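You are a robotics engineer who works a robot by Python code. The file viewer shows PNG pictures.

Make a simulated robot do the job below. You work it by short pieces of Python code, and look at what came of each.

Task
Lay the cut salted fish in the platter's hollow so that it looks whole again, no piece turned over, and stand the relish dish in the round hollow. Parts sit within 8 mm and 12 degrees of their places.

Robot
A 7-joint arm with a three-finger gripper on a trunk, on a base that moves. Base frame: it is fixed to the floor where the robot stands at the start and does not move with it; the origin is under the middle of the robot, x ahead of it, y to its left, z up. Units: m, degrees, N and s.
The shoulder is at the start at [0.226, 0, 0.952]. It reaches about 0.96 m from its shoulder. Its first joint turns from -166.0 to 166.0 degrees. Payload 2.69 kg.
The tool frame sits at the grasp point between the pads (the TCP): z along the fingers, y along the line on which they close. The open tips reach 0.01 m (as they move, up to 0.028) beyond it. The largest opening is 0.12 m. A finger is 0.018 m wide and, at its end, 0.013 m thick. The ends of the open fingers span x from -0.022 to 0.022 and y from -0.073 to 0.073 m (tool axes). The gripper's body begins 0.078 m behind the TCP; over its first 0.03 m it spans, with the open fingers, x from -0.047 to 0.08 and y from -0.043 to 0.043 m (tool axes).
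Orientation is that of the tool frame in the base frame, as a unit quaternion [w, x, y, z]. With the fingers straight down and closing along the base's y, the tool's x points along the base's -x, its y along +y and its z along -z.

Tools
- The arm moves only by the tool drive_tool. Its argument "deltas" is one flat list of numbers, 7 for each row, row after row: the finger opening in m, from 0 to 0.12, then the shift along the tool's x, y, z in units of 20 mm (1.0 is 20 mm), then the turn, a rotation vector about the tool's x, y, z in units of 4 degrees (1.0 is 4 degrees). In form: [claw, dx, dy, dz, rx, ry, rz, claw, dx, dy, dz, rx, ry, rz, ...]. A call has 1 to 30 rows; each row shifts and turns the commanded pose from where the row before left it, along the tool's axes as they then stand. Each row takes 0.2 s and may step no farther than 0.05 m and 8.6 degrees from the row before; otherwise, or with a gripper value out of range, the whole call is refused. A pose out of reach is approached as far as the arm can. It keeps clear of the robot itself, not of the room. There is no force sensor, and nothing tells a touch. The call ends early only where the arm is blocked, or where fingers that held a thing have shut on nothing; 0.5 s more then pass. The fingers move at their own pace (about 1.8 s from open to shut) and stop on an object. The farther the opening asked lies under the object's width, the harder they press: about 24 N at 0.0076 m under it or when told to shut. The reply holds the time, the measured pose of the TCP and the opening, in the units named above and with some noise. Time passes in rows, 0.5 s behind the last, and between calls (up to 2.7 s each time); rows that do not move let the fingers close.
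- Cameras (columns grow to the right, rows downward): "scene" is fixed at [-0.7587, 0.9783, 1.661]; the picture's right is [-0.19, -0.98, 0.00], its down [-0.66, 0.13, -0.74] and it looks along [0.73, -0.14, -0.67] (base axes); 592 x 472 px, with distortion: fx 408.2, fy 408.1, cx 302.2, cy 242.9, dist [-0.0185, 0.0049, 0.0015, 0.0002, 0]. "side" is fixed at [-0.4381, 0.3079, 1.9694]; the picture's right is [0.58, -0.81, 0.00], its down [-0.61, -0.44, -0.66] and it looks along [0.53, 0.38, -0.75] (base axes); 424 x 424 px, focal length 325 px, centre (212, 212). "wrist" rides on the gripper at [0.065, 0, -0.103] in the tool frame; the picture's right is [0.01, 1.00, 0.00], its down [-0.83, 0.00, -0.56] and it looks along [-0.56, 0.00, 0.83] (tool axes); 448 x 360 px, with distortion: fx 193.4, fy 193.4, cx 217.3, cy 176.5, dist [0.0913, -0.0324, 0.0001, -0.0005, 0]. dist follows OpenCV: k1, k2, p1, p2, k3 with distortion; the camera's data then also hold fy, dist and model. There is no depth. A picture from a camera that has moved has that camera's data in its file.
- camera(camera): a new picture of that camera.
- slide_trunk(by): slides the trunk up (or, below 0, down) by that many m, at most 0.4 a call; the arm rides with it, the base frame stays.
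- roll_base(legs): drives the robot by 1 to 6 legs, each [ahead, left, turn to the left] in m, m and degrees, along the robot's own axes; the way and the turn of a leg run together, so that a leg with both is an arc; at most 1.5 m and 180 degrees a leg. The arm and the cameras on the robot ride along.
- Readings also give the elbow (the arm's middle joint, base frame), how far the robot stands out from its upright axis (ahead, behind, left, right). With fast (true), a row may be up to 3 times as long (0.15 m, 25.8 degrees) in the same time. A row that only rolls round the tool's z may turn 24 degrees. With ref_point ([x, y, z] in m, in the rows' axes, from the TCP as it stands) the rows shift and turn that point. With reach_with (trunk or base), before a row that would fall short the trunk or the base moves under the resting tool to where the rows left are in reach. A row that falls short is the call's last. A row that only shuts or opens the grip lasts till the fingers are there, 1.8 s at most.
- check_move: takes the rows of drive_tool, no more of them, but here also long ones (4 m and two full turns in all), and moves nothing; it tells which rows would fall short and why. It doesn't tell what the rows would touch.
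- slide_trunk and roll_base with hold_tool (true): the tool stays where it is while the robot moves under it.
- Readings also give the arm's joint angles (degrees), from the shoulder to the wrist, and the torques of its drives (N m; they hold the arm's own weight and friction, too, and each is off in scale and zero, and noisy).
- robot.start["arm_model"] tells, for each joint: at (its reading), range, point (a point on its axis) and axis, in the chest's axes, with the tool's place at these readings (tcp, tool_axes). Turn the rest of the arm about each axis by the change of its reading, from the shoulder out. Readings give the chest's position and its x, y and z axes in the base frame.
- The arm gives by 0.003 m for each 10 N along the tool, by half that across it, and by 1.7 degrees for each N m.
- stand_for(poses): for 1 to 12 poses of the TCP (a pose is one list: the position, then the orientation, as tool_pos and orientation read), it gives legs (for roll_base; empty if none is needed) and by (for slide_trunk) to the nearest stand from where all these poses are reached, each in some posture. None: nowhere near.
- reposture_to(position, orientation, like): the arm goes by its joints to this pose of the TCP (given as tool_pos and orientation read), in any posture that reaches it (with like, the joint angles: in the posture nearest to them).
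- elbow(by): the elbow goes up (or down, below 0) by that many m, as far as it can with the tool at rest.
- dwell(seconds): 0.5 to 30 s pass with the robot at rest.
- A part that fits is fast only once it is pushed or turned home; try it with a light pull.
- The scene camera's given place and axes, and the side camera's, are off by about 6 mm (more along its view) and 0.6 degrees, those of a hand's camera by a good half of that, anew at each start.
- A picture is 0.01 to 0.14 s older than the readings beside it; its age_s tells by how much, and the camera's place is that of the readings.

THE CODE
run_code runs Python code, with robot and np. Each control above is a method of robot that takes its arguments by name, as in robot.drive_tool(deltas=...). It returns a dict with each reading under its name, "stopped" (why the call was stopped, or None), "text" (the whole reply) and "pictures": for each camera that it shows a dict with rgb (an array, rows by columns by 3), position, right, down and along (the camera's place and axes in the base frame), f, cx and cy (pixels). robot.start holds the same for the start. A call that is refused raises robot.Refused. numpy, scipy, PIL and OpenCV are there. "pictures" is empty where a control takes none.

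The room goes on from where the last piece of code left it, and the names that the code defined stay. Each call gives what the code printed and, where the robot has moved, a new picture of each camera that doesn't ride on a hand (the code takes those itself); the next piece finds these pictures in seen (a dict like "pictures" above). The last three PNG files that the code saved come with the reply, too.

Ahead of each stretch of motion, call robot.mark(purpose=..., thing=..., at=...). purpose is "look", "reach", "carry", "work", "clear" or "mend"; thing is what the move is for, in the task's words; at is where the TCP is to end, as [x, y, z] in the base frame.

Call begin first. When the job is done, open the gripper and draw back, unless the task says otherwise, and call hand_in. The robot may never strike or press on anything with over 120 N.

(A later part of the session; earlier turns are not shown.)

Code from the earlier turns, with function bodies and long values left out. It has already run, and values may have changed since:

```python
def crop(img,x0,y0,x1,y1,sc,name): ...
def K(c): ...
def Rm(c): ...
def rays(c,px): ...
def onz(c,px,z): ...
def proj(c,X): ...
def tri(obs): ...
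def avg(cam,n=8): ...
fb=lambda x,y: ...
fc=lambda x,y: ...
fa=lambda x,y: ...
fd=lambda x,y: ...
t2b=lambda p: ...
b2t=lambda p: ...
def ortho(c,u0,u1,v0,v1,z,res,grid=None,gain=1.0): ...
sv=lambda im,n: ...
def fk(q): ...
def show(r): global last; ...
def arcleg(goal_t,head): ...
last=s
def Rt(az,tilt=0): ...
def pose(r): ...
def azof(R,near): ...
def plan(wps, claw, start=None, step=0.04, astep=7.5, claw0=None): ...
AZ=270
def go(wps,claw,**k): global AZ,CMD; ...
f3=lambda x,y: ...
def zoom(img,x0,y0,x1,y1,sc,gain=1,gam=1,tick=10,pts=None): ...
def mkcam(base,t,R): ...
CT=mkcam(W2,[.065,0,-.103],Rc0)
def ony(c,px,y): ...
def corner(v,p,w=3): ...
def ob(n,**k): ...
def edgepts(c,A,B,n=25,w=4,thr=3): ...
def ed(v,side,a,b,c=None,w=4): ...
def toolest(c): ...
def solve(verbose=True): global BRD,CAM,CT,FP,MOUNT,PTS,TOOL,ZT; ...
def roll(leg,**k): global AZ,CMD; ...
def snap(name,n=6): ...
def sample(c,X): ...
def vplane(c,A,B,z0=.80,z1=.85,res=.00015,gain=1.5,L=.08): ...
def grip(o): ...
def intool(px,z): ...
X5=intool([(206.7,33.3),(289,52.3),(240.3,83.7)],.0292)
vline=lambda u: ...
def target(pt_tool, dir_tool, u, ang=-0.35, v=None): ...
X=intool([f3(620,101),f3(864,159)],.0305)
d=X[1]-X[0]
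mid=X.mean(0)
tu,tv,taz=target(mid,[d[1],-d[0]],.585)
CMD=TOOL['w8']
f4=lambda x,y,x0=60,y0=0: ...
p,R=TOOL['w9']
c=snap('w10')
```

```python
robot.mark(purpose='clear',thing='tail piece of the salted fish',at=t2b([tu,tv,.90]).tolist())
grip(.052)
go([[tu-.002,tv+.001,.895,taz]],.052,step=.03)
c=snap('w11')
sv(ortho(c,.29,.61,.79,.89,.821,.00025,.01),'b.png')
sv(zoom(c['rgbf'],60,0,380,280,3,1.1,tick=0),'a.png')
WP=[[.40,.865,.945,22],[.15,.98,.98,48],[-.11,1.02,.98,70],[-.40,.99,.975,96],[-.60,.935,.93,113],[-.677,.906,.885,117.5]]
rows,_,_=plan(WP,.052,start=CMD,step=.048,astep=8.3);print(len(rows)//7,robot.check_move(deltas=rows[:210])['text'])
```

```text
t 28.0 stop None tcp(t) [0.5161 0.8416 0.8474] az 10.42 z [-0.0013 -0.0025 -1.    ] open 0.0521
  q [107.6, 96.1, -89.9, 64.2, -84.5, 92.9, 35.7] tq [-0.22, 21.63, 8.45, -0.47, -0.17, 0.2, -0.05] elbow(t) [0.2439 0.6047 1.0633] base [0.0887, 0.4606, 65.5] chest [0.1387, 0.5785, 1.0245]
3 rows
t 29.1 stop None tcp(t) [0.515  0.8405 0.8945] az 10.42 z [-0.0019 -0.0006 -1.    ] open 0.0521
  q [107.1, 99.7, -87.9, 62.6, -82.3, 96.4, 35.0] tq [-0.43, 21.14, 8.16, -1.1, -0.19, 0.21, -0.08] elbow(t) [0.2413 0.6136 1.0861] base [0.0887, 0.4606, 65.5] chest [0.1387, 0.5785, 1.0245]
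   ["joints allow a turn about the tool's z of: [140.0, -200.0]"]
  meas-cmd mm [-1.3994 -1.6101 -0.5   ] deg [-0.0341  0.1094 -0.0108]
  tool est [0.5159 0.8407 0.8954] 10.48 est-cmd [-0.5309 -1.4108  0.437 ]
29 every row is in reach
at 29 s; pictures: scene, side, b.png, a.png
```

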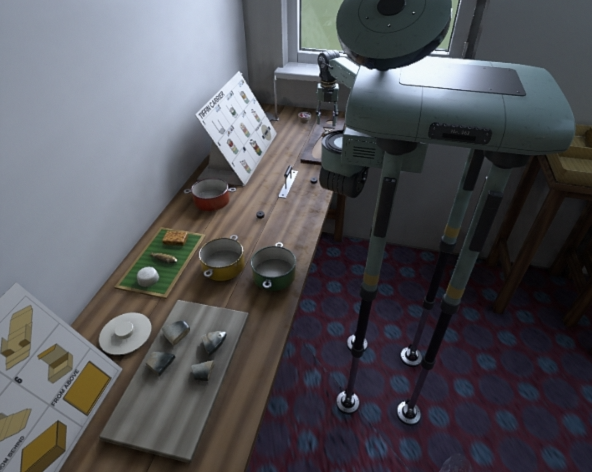

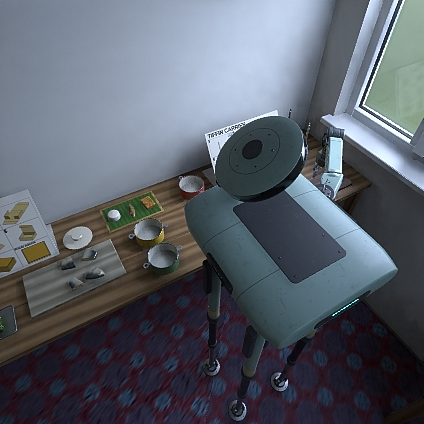

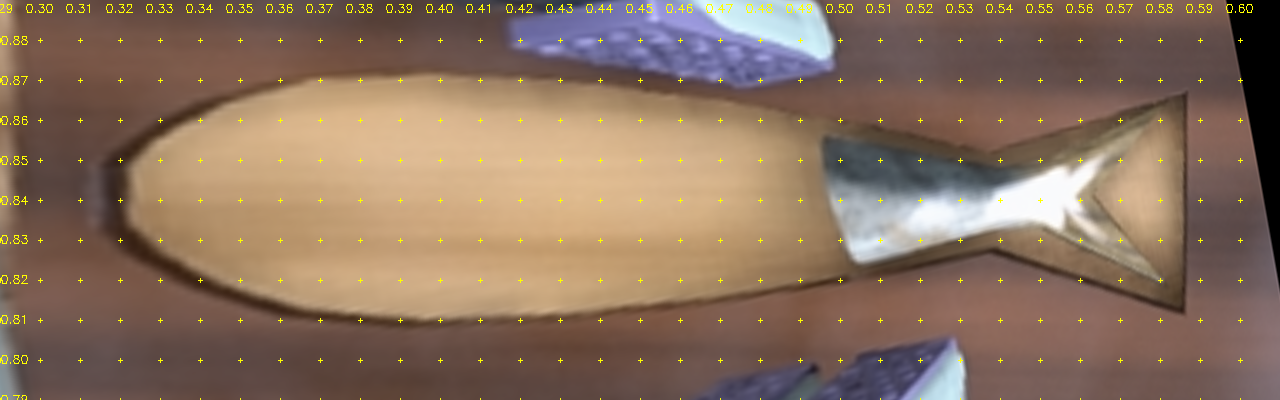

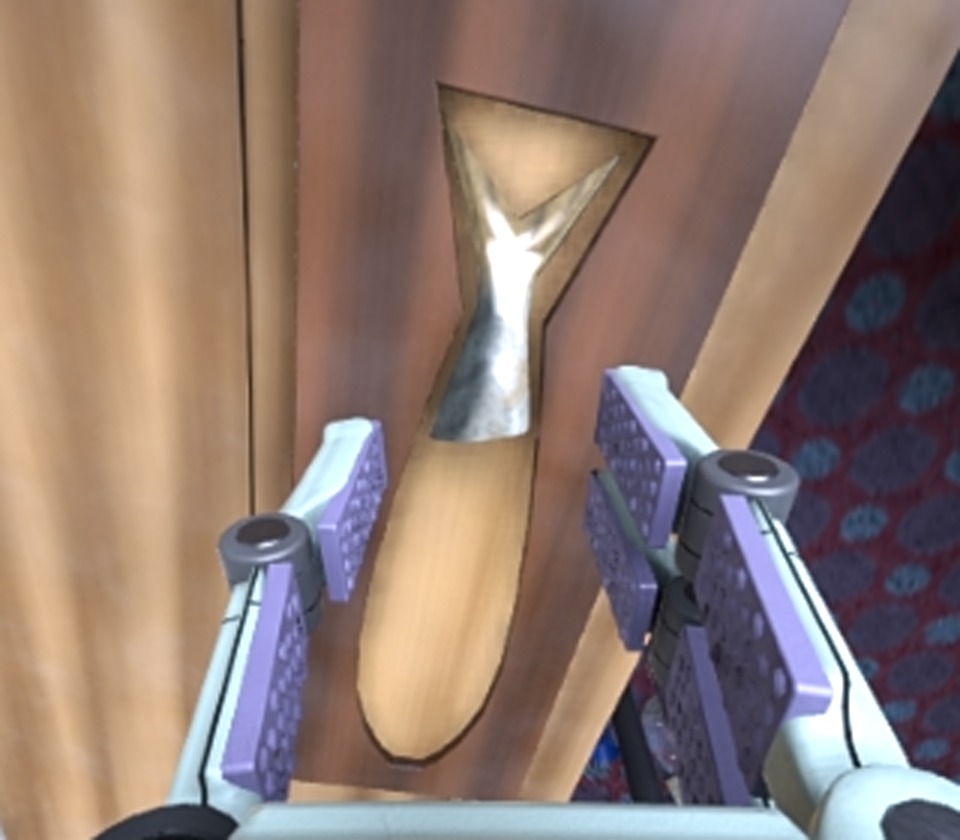

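```python
robot.mark(purpose='reach',thing='narrow body piece of the salted fish',at=t2b([-.677,.906,.844]).tolist())
go(WP,.052,step=.048,astep=8.3)
c=snap('w12')
sv(zoom(c['rgbf'],0,0,448,300,3,1.3,tick=0),'a.png')
sv(np.vstack([ortho(CAM[k],-.74,-.53,.86,.96,.821,.00018,.01,1.3) for k in ('w12','w6')]),'b.png')
```

```text
29 rows
t 35.3 stop None tcp(t) [-0.6762  0.9046  0.8849] az 117.28 z [ 0.0019 -0.0007 -1.    ] open 0.0521
  q [-31.8, 103.7, -93.5, 74.2, -75.8, 90.5, 77.9] tq [0.44, 20.41, 9.18, -1.69, -0.23, 0.15, -0.01] elbow(t) [-0.3199  0.964   1.1092] base [0.0887, 0.4606, 65.4] chest [0.1387, 0.5785, 1.0246]
   ["joints allow a turn about the tool's z of: [100.0, -250.0]"]
  meas-cmd mm [ 0.7603 -1.4111 -0.1   ] deg [-0.0376 -0.1082 -0.2212]
  tool est [-0.6755  0.9043  0.8848] 117.25 est-cmd [ 1.5199 -1.7305 -0.1916]
at 35 s; pictures: scene, side, a.png, b.png
```

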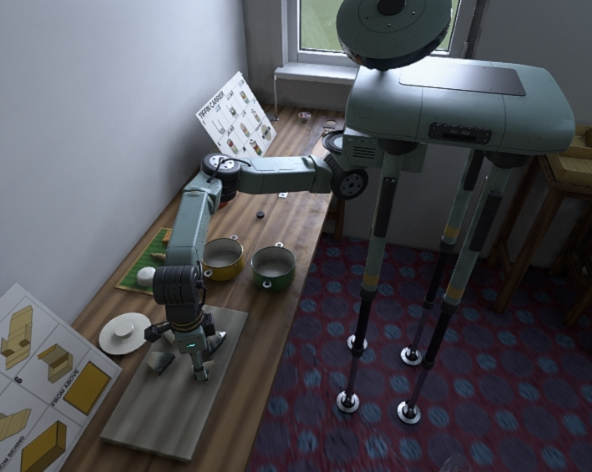

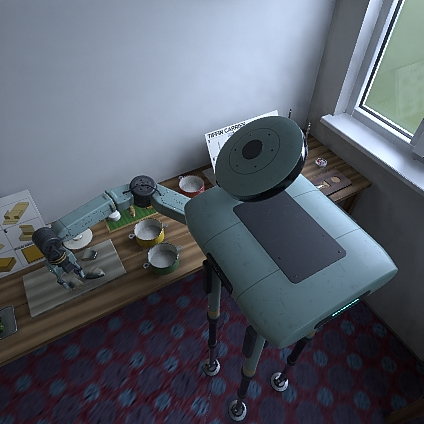

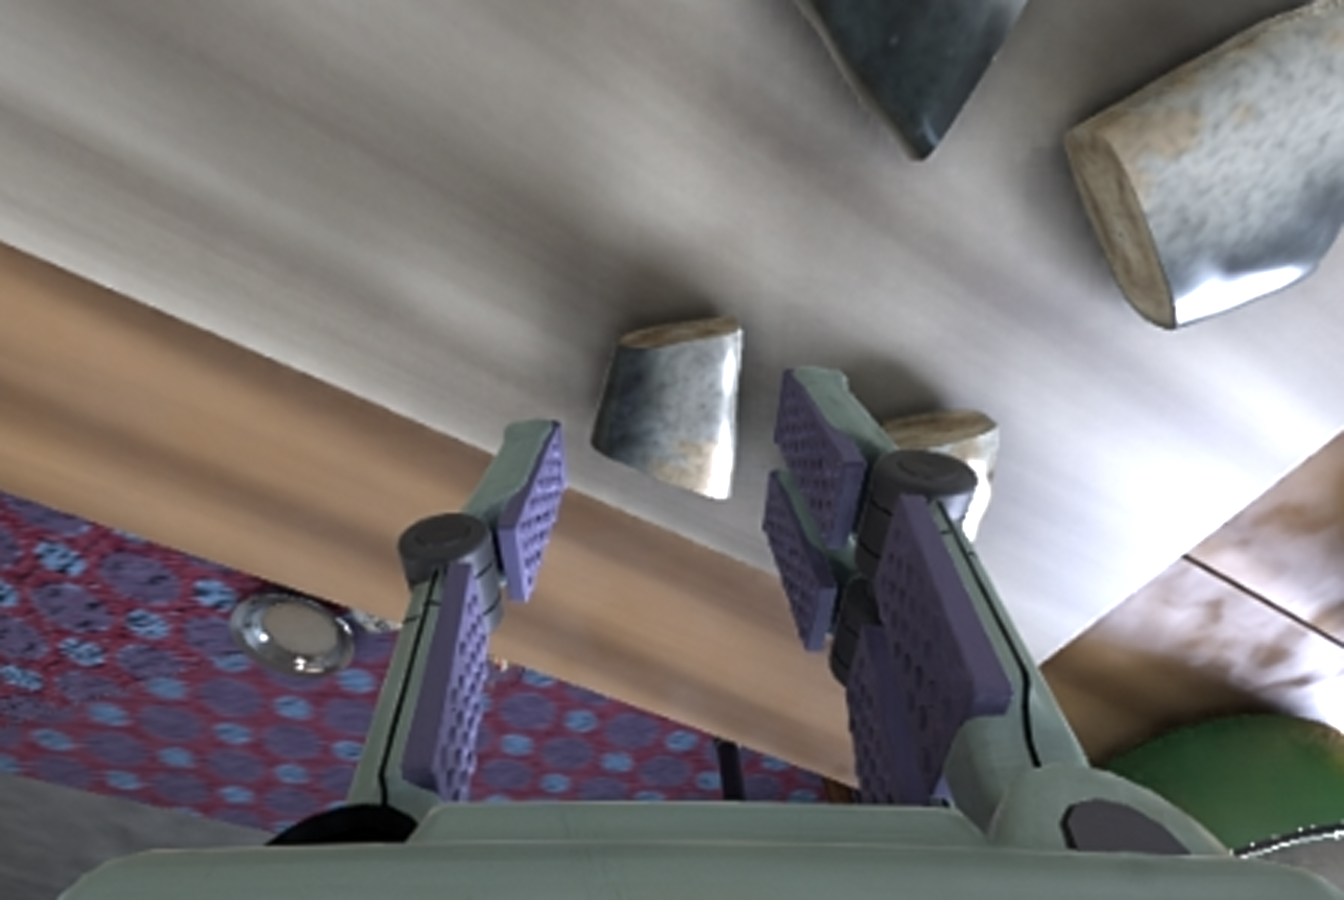

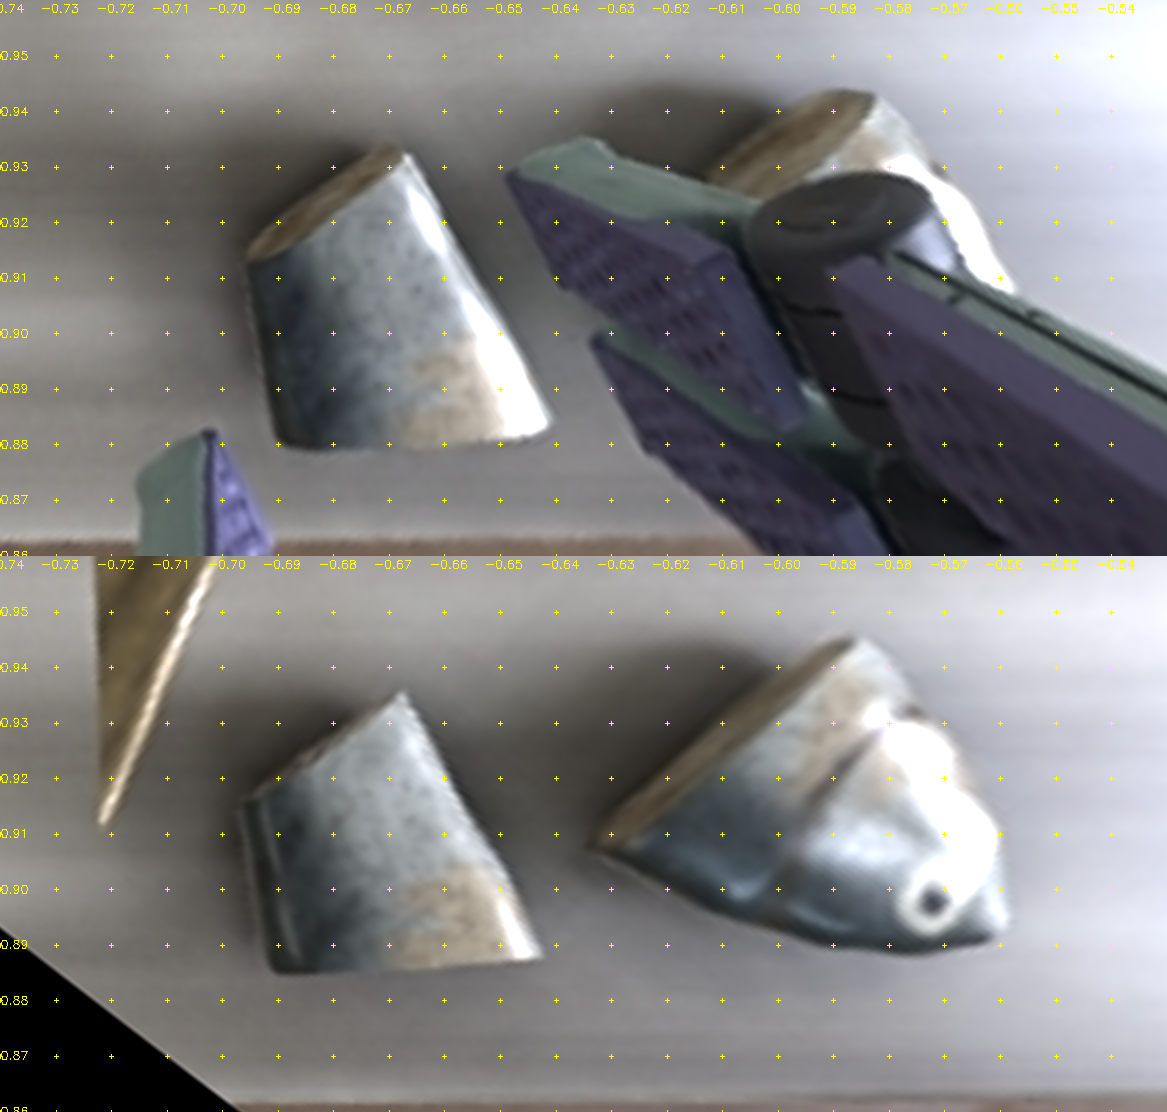

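```python
CMD=TOOL['w12']
go([[-.6777,.9049,.868,118],[-.6777,.9049,.8445,118]],.0488,step=.014)
c=snap('w13')
grip(.035)
c=snap('w14')
sv(np.hstack([zoom(CAM[k]['rgbf'],140,70,350,230,3,1.3,tick=0) for k in ('w13','w14')]),'a.png')
sv(np.vstack([ortho(CAM[k],-.74,-.53,.86,.96,.821,.00018,.01,1.3) for k in ('w13','w14')]),'b.png')
```

```text
5 rows
t 36.6 stop None tcp(t) [-0.6825  0.904   0.8471] az 118.17 z [-0.0019  0.0006 -1.    ] open 0.0486
  q [-32.2, 100.9, -95.7, 74.4, -78.0, 87.5, 77.4] tq [-0.32, 19.31, 8.06, -1.93, -0.3, 0.18, -0.12] elbow(t) [-0.3247  0.9648  1.0882] base [0.0886, 0.4606, 65.5] chest [0.1388, 0.5783, 1.0246]
   ["joints allow a turn about the tool's z of: [100.0, -250.0]"]
  meas-cmd mm [-4.8323 -0.9464  2.6   ] deg [0.0371 0.1084 0.1722]
  tool est [-0.6809  0.9055  0.8466] 118.12 est-cmd [-3.199   0.5816  2.1133]
t 37.8 stop None tcp(t) [-0.6818  0.9056  0.8465] az 118.17 z [ 0.  0. -1.] open 0.04
  q [-32.3, 100.9, -95.7, 74.1, -78.0, 87.6, 77.1] tq [-0.17, 18.47, 7.44, -1.16, -0.18, 0.08, -0.03] elbow(t) [-0.3247  0.9648  1.0882] base [0.0887, 0.4606, 65.5] chest [0.1388, 0.5782, 1.0246]
  tool est [-0.6804  0.906   0.8465] 118.1 est-cmd [-2.6923  1.1443  2.0271]
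at 38 s; pictures: scene, side, a.png, b.png
```

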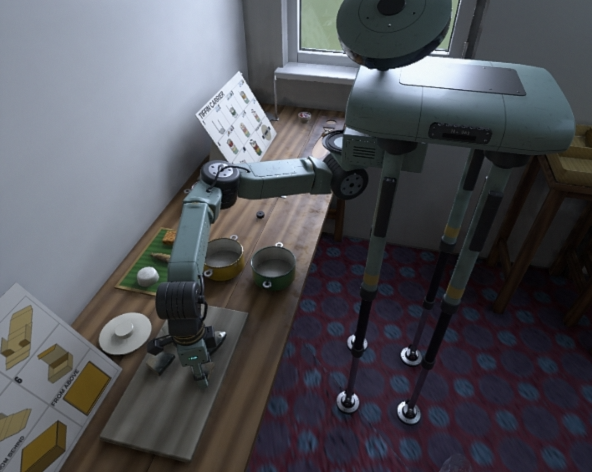

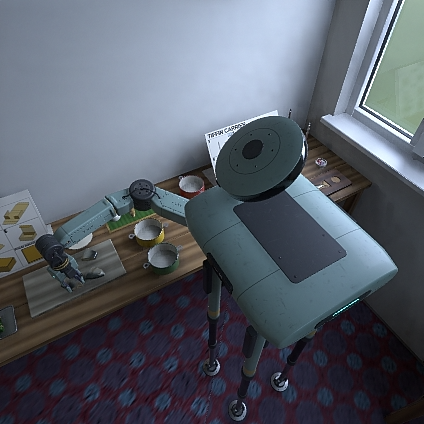

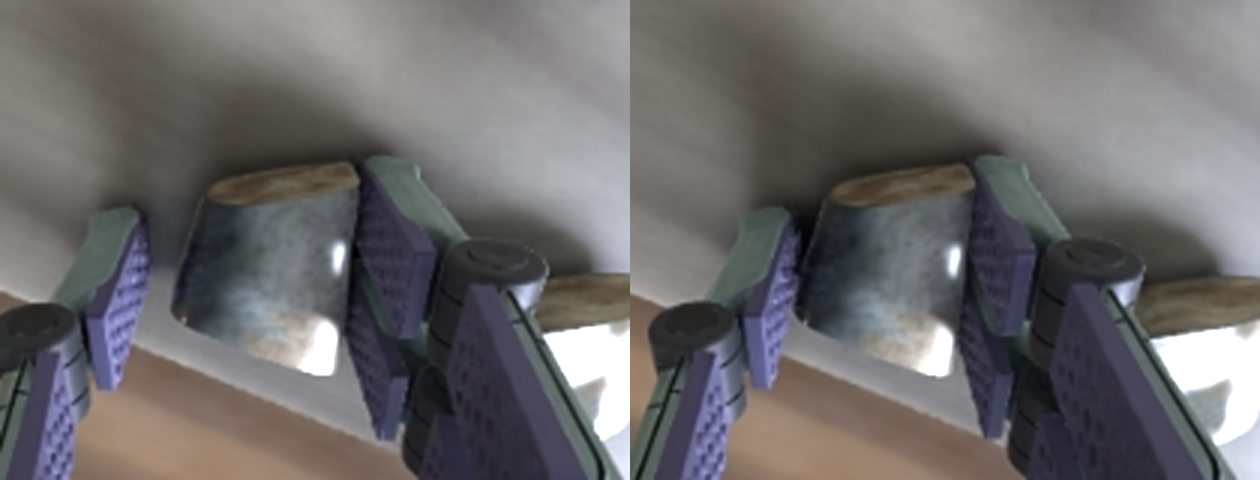

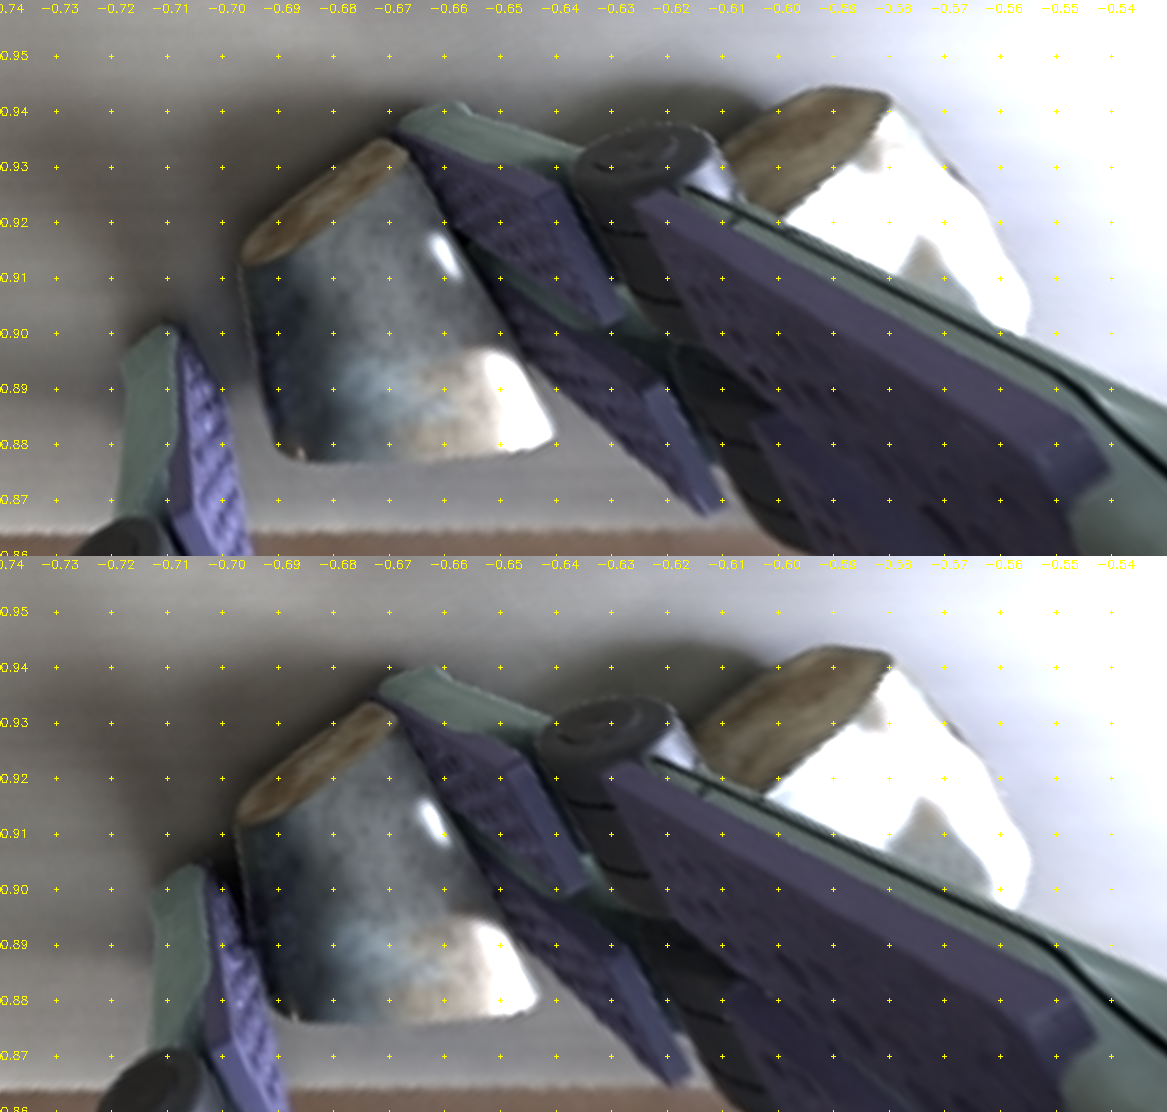

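```python
def totool(view,pts,z):
    p,R=TOOL[view];pts=np.array(pts);return (t2b(np.c_[pts,np.full(len(pts),z)])-p)@R
def dirtool(view,deg):
    return t2b([np.cos(np.radians(deg)),np.sin(np.radians(deg)),0])@TOOL[view][1]
cutC=totool('w14',[(-.6965,.9125),(-.670,.9325)],.821);print(cutC)
tu,tv,taz=target(cutC.mean(0),dirtool('w14',108.9),.5005);print(tu,tv,taz)
robot.mark(purpose='carry',thing='narrow body piece of the salted fish',at=t2b([tu,tv,.85]).tolist())
go([[-.678,.905,.875,118],[-.665,.912,.91,116]],.035,step=.03)
c=snap('w15')
assert last['opening']>.038
WP=[[-.56,.95,.955,108],[-.40,.99,.975,96],[-.11,1.02,.98,70],[.15,.98,.975,45],[.39,.86,.925,15],[tu-.004,tv,.869,taz]]
go(WP,.035,step=.048,astep=8.3)
c=snap('w16')
sv(np.hstack([zoom(CAM[k]['rgbf'],150,0,310,240,4,1.1,tick=0) for k in ('w15','w16')]),'a.png')
sv(np.vstack([ortho(c,.42,.61,.80,.88,z,.00015,.01) for z in (.821,TOOL['w16'][0][2]-.0255)]),'b.png')
```

```text
[[ 0.0133 -0.0112  0.0255]
 [ 0.0184  0.0216  0.0255]]
0.48403633496071347 0.8432440323837079 8.848273360420682
4 rows
t 39.1 stop None tcp(t) [-0.6677  0.9124  0.9103] az 116.31 z [-0.0031  0.0032 -1.    ] open 0.04
  q [-30.0, 105.9, -92.0, 74.8, -74.3, 92.1, 78.1] tq [0.19, 19.73, 8.87, -2.26, -0.06, 0.25, -0.1] elbow(t) [-0.3108  0.9667  1.1222] base [0.0887, 0.4606, 65.5] chest [0.1386, 0.5785, 1.0246]
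   ["joints allow a turn about the tool's z of: [100.0, -250.0]"]
  meas-cmd mm [-2.6821  0.3817  0.3   ] deg [0.1858 0.1765 0.3068]
  tool est [-0.6667  0.9129  0.9101] 116.26 est-cmd [-1.6706  0.8655  0.119 ]
28 rows
t 45.3 stop None tcp(t) [0.4776 0.8478 0.8683] az 9.14 z [-0.005   0.0027 -1.    ] open 0.04
  q [111.7, 97.0, -86.9, 75.0, -83.8, 94.9, 44.1] tq [0.17, 20.69, 9.51, -0.44, -0.14, 0.18, -0.02] elbow(t) [0.2386 0.5832 1.0699] base [0.0886, 0.4606, 65.5] chest [0.1397, 0.5777, 1.0234]
   ["joints allow a turn about the tool's z of: [130.0, -210.0]"]
  meas-cmd mm [-2.3944  4.5571 -0.7   ] deg [0.1546 0.285  0.2912]
  tool est [0.4781 0.8474 0.8678] 9.1 est-cmd [-1.8887  4.1672 -1.167 ]
at 45 s; pictures: scene, side, a.png, b.png
```

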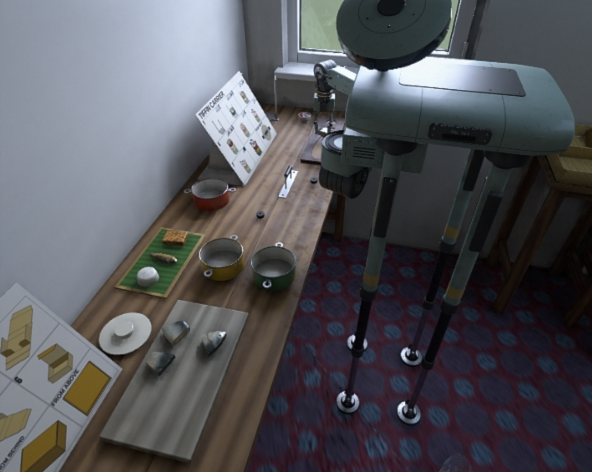

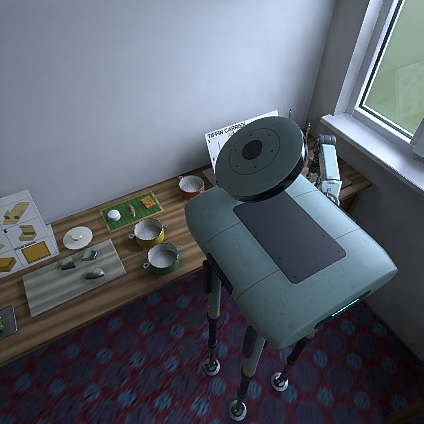

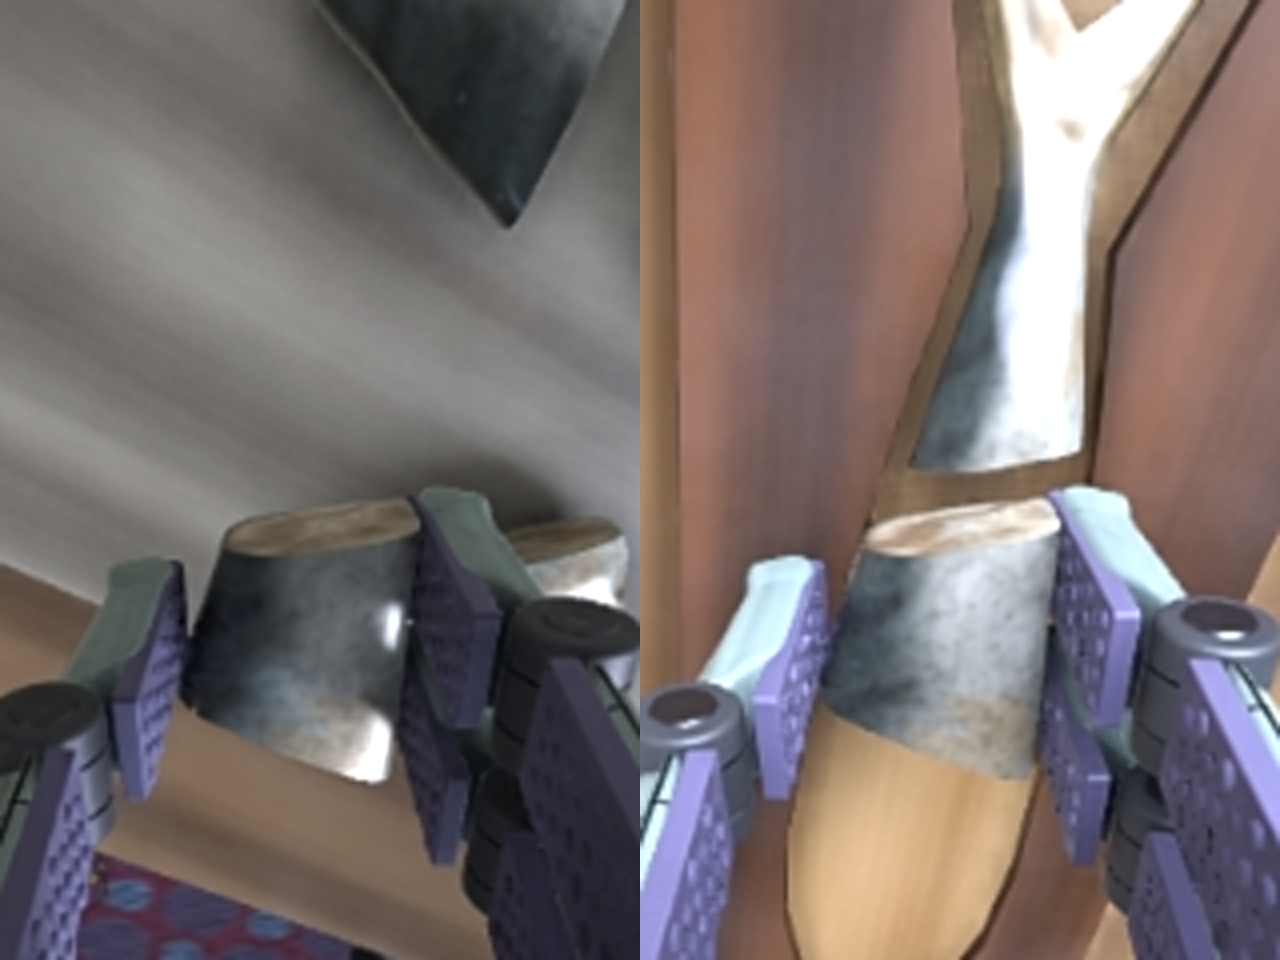

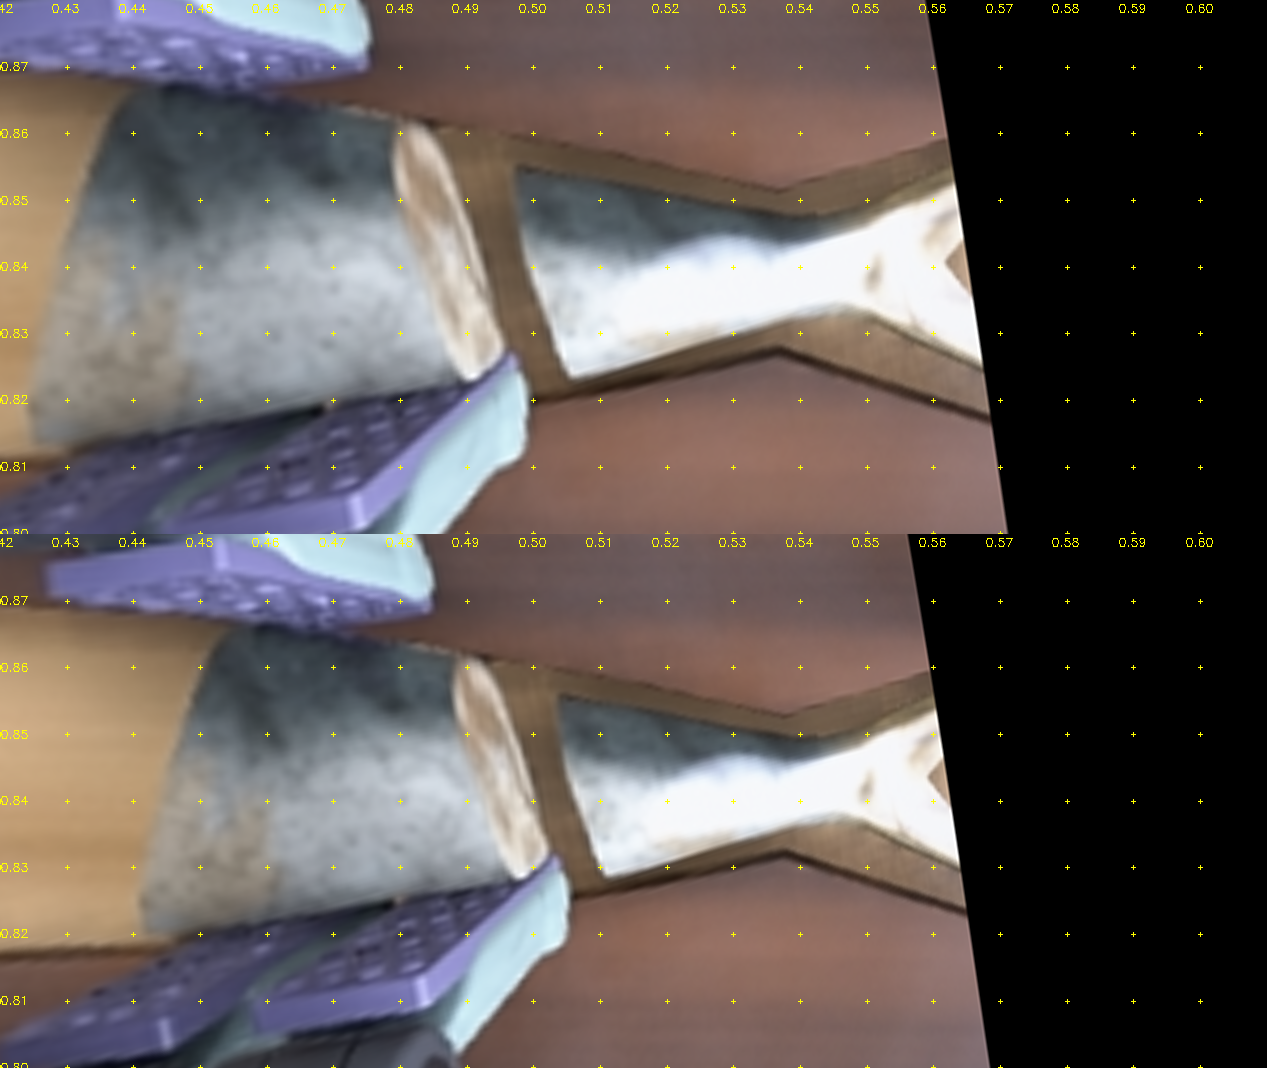

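```python
def here(view):
    p,R=TOOL[view];return np.r_[b2t(p),azof(R,AZ)]
h=here('w16');CMD=TOOL['w16']
go([[h[0]+.002,h[1]-.0058,.857,h[3]-.7],[h[0]+.0025,h[1]-.0058,.851,h[3]-.7],[h[0]+.0055,h[1]-.0058,.8498,h[3]-.7]],.035,step=.008)
c=snap('w17')
sv(zoom(c['rgbf'],110,0,350,240,4,1.0,tick=0),'a.png')
sv(ortho(c,.42,.61,.80,.88,.823,.00015,.01),'b.png')
```

```text
5 rows
t 46.6 stop None tcp(t) [0.4826 0.8432 0.8491] az 8.68 z [ 0.0033  0.003  -1.    ] open 0.04
  q [112.3, 95.7, -88.0, 75.2, -85.1, 93.1, 44.0] tq [-0.2, 20.28, 9.13, -0.53, -0.22, 0.21, -0.04] elbow(t) [0.2335 0.575  1.0599] base [0.0886, 0.4606, 65.5] chest [0.1397, 0.5777, 1.0234]
   ["joints allow a turn about the tool's z of: [130.0, -210.0]"]
  meas-cmd mm [-1.0927  1.6005 -0.7   ] deg [ 0.1743 -0.1878  0.2818]
  tool est [0.4831 0.8428 0.8495] 8.69 est-cmd [-0.5532  1.1527 -0.3155]
at 47 s; pictures: scene, side, a.png, b.png
```

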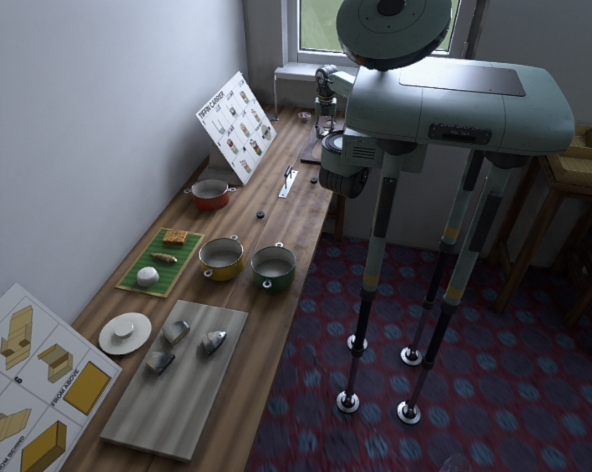

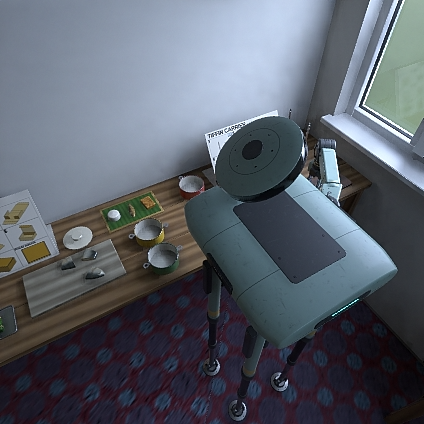

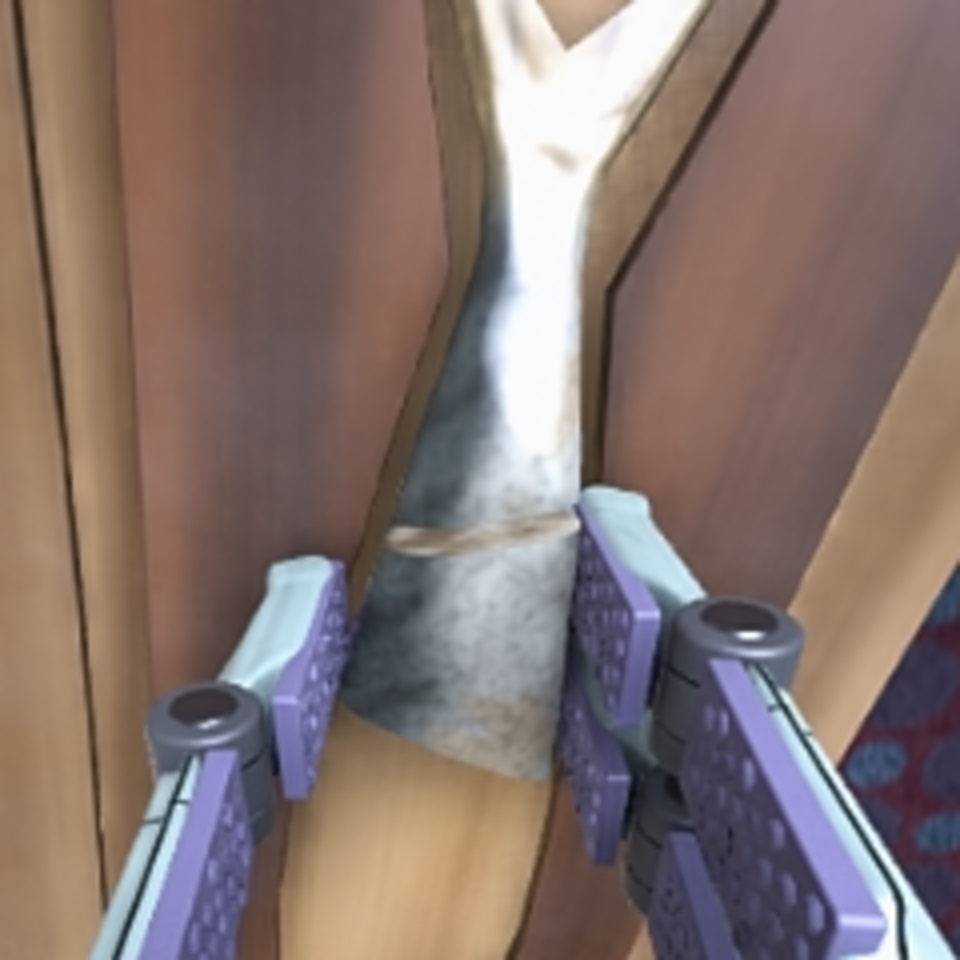

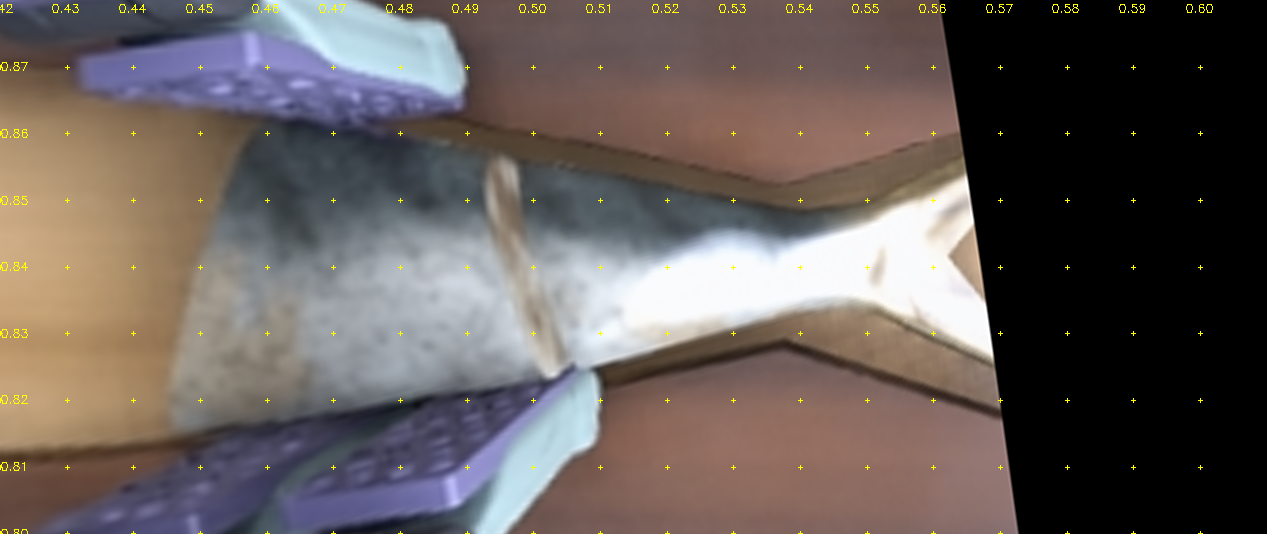

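```python
def rel(du,dv,dz,da=0):
    return list(np.r_[b2t(CMD[0]),azof(CMD[1],AZ)]+[du,dv,dz,da])
go([rel(.0016,0,-.0008)],.035)
robot.mark(purpose='clear',thing='narrow body piece of the salted fish',at=t2b(rel(0,0,.046)[:3]).tolist())
grip(.066)
c=snap('w18')
go([rel(-.002,.001,.046)],.066,step=.03)
c=snap('w19')
sv(np.vstack([ortho(CAM[k],.42,.61,.80,.88,.823,.00015,.01) for k in ('w18','w19')]),'b.png')
sv(zoom(c['rgbf'],60,0,380,280,3,1.0,tick=0),'a.png')
```

```text
1 rows
t 47.1 stop None tcp(t) [0.4838 0.8424 0.8468] az 8.57 z [ 0.0033  0.003  -1.    ] open 0.04
  q [112.2, 95.6, -88.1, 74.7, -85.2, 93.0, 43.7] tq [-0.24, 20.16, 9.33, -0.46, -0.15, 0.08, -0.07] elbow(t) [0.2381 0.579  1.0586] base [0.0887, 0.4607, 65.5] chest [0.1398, 0.5777, 1.0233]
   ["joints allow a turn about the tool's z of: [130.0, -210.0]"]
  meas-cmd mm [-1.4301  0.7427 -2.2   ] deg [ 0.1743 -0.1877  0.1683]
t 47.9 stop None tcp(t) [0.4838 0.8424 0.8468] az 8.57 z [ 0.0052  0.0036 -1.    ] open 0.0665
  q [112.2, 95.6, -88.1, 74.7, -85.2, 93.0, 43.7] tq [-0.24, 20.37, 9.26, -0.39, -0.17, 0.18, -0.05] elbow(t) [0.2381 0.579  1.0586] base [0.0887, 0.4606, 65.5] chest [0.1397, 0.5777, 1.0234]
  tool est [0.4847 0.8424 0.8477] 8.61 est-cmd [-0.5047  0.8305 -1.3158]
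3 rows
t 49.0 stop None tcp(t) [0.4819 0.8448 0.8954] az 8.57 z [ 0.0052  0.0036 -1.    ] open 0.0665
  q [111.7, 99.1, -85.7, 73.4, -82.6, 96.4, 43.4] tq [-0.49, 19.82, 9.06, -0.81, -0.12, 0.22, -0.03] elbow(t) [0.2341 0.5823 1.0858] base [0.0887, 0.4607, 65.5] chest [0.1397, 0.5777, 1.0233]
   ["joints allow a turn about the tool's z of: [130.0, -210.0]"]
  meas-cmd mm [-1.3896  2.1511  0.4   ] deg [ 0.2064 -0.2977  0.1683]
  tool est [0.4831 0.8437 0.8949] 8.6 est-cmd [-0.1915  1.039  -0.0885]
at 49 s; pictures: scene, side, b.png, a.png
```

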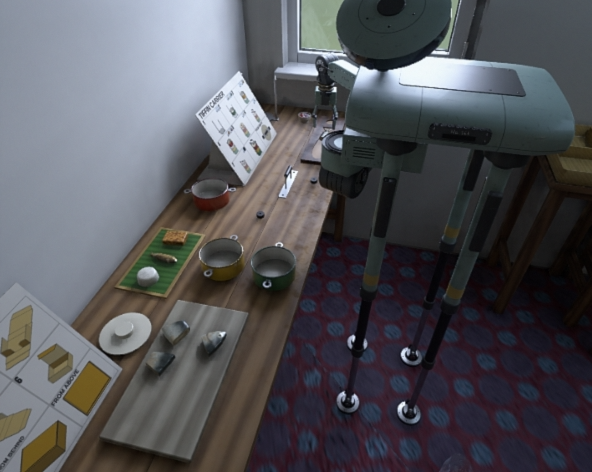

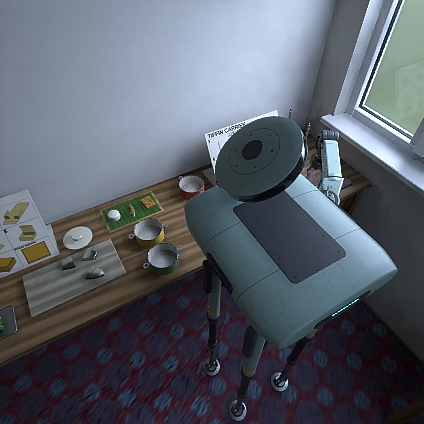

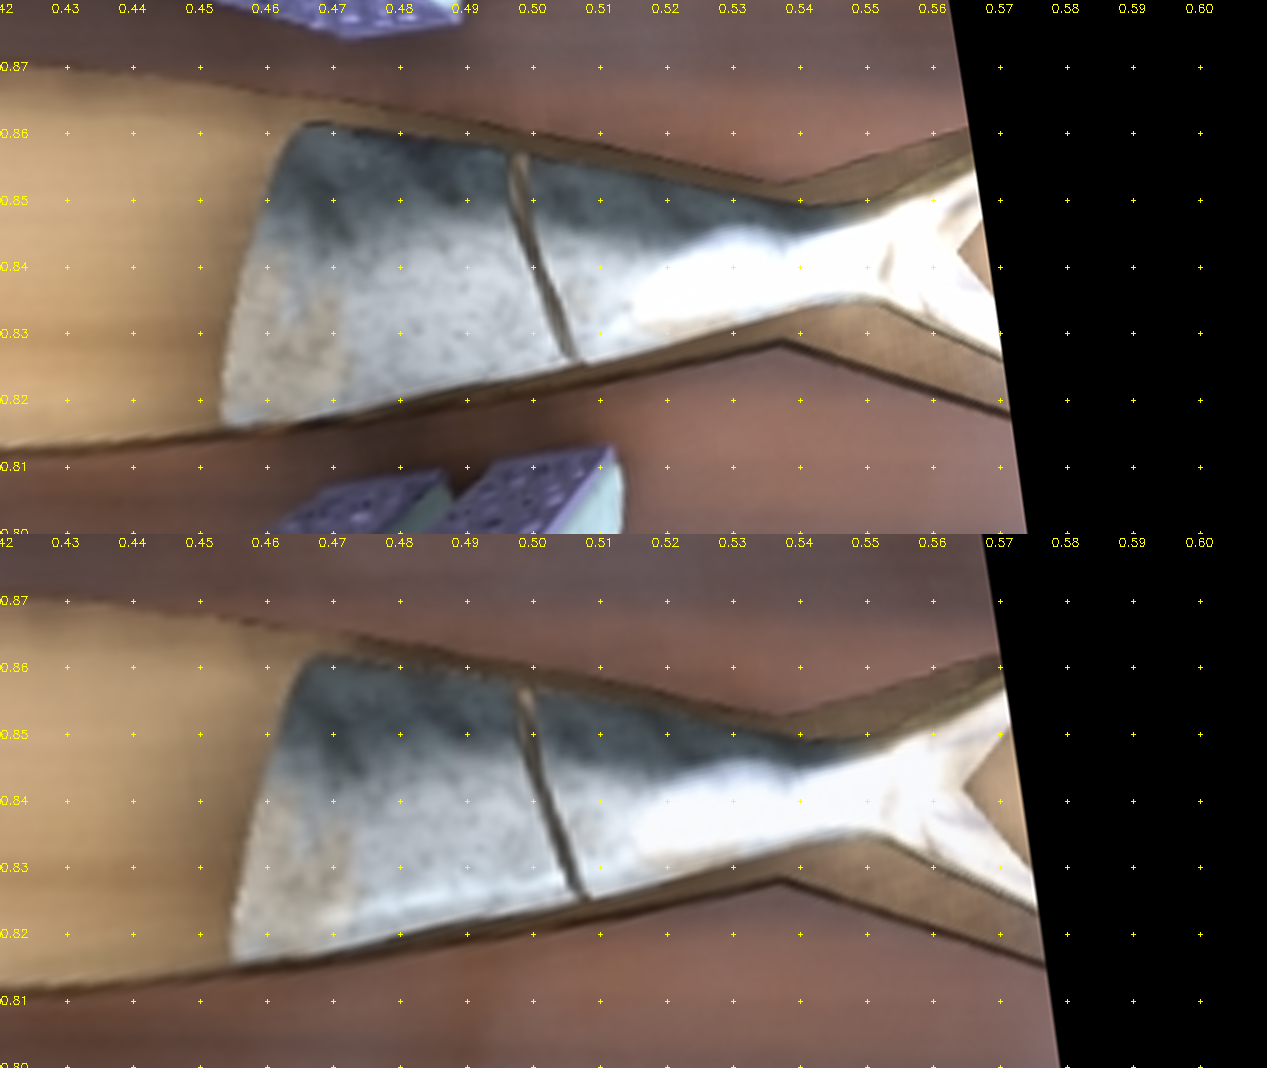

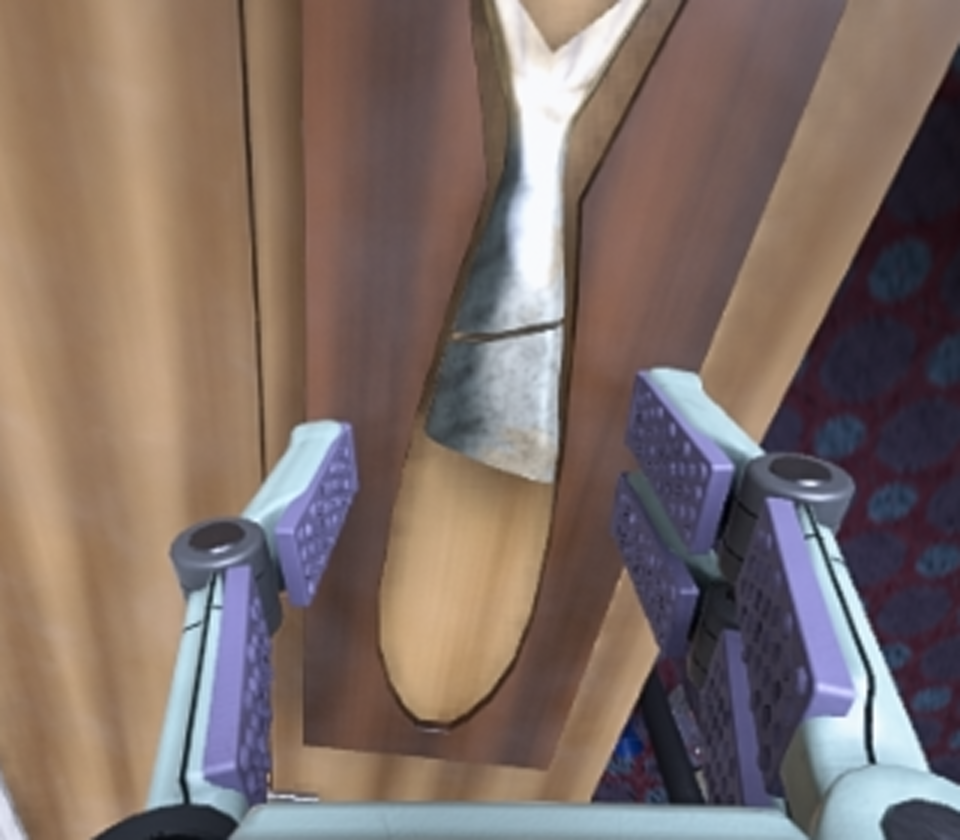

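```python
robot.mark(purpose='reach',thing='middle body piece of the salted fish',at=t2b([-.6725,1.014,.844]).tolist())
CMD=TOOL['w19']
WP=[[.39,.865,.945,24],[.15,.98,.98,62],[-.11,1.02,.98,100],[-.40,1.02,.975,143],[-.59,1.016,.93,170],[-.6725,1.014,.885,179]]
rows,_,_=plan(WP,.07,start=CMD,step=.048,astep=8.3);t=robot.check_move(deltas=rows[:210])['text'];print(len(rows)//7,t)
assert 'every row' in t
go(WP,.07,step=.048,astep=8.3)
c=snap('w20')
sv(zoom(c['rgbf'],0,0,448,300,3,1.3,tick=0),'a.png')
sv(np.vstack([ortho(CAM[k],-.74,-.53,.97,1.06,.821,.00018,.01,1.3) for k in ('w20','w2')]),'b.png')
```

```text
28 every row is in reach
28 rows
t 55.2 stop None tcp(t) [-0.6716  1.0174  0.8901] az 178.77 z [-0.0055 -0.0032 -1.    ] open 0.0704
  q [-30.1, 101.4, -92.3, 58.5, -78.8, 93.9, -0.5] tq [0.33, 22.6, 8.09, -1.13, -0.25, 0.06, -0.01] elbow(t) [-0.314   0.9736  1.0929] base [0.0887, 0.4606, 65.5] chest [0.1397, 0.5776, 1.0234]
   ["joints allow a turn about the tool's z of: [170.0, -170.0]"]
  meas-cmd mm [0.9201 3.4142 5.1   ] deg [-0.1815  0.3139 -0.2307]
  tool est [-0.6707  1.0181  0.8899] 178.79 est-cmd [1.8286 4.0558 4.8847]
at 55 s; pictures: scene, side, a.png, b.png
```

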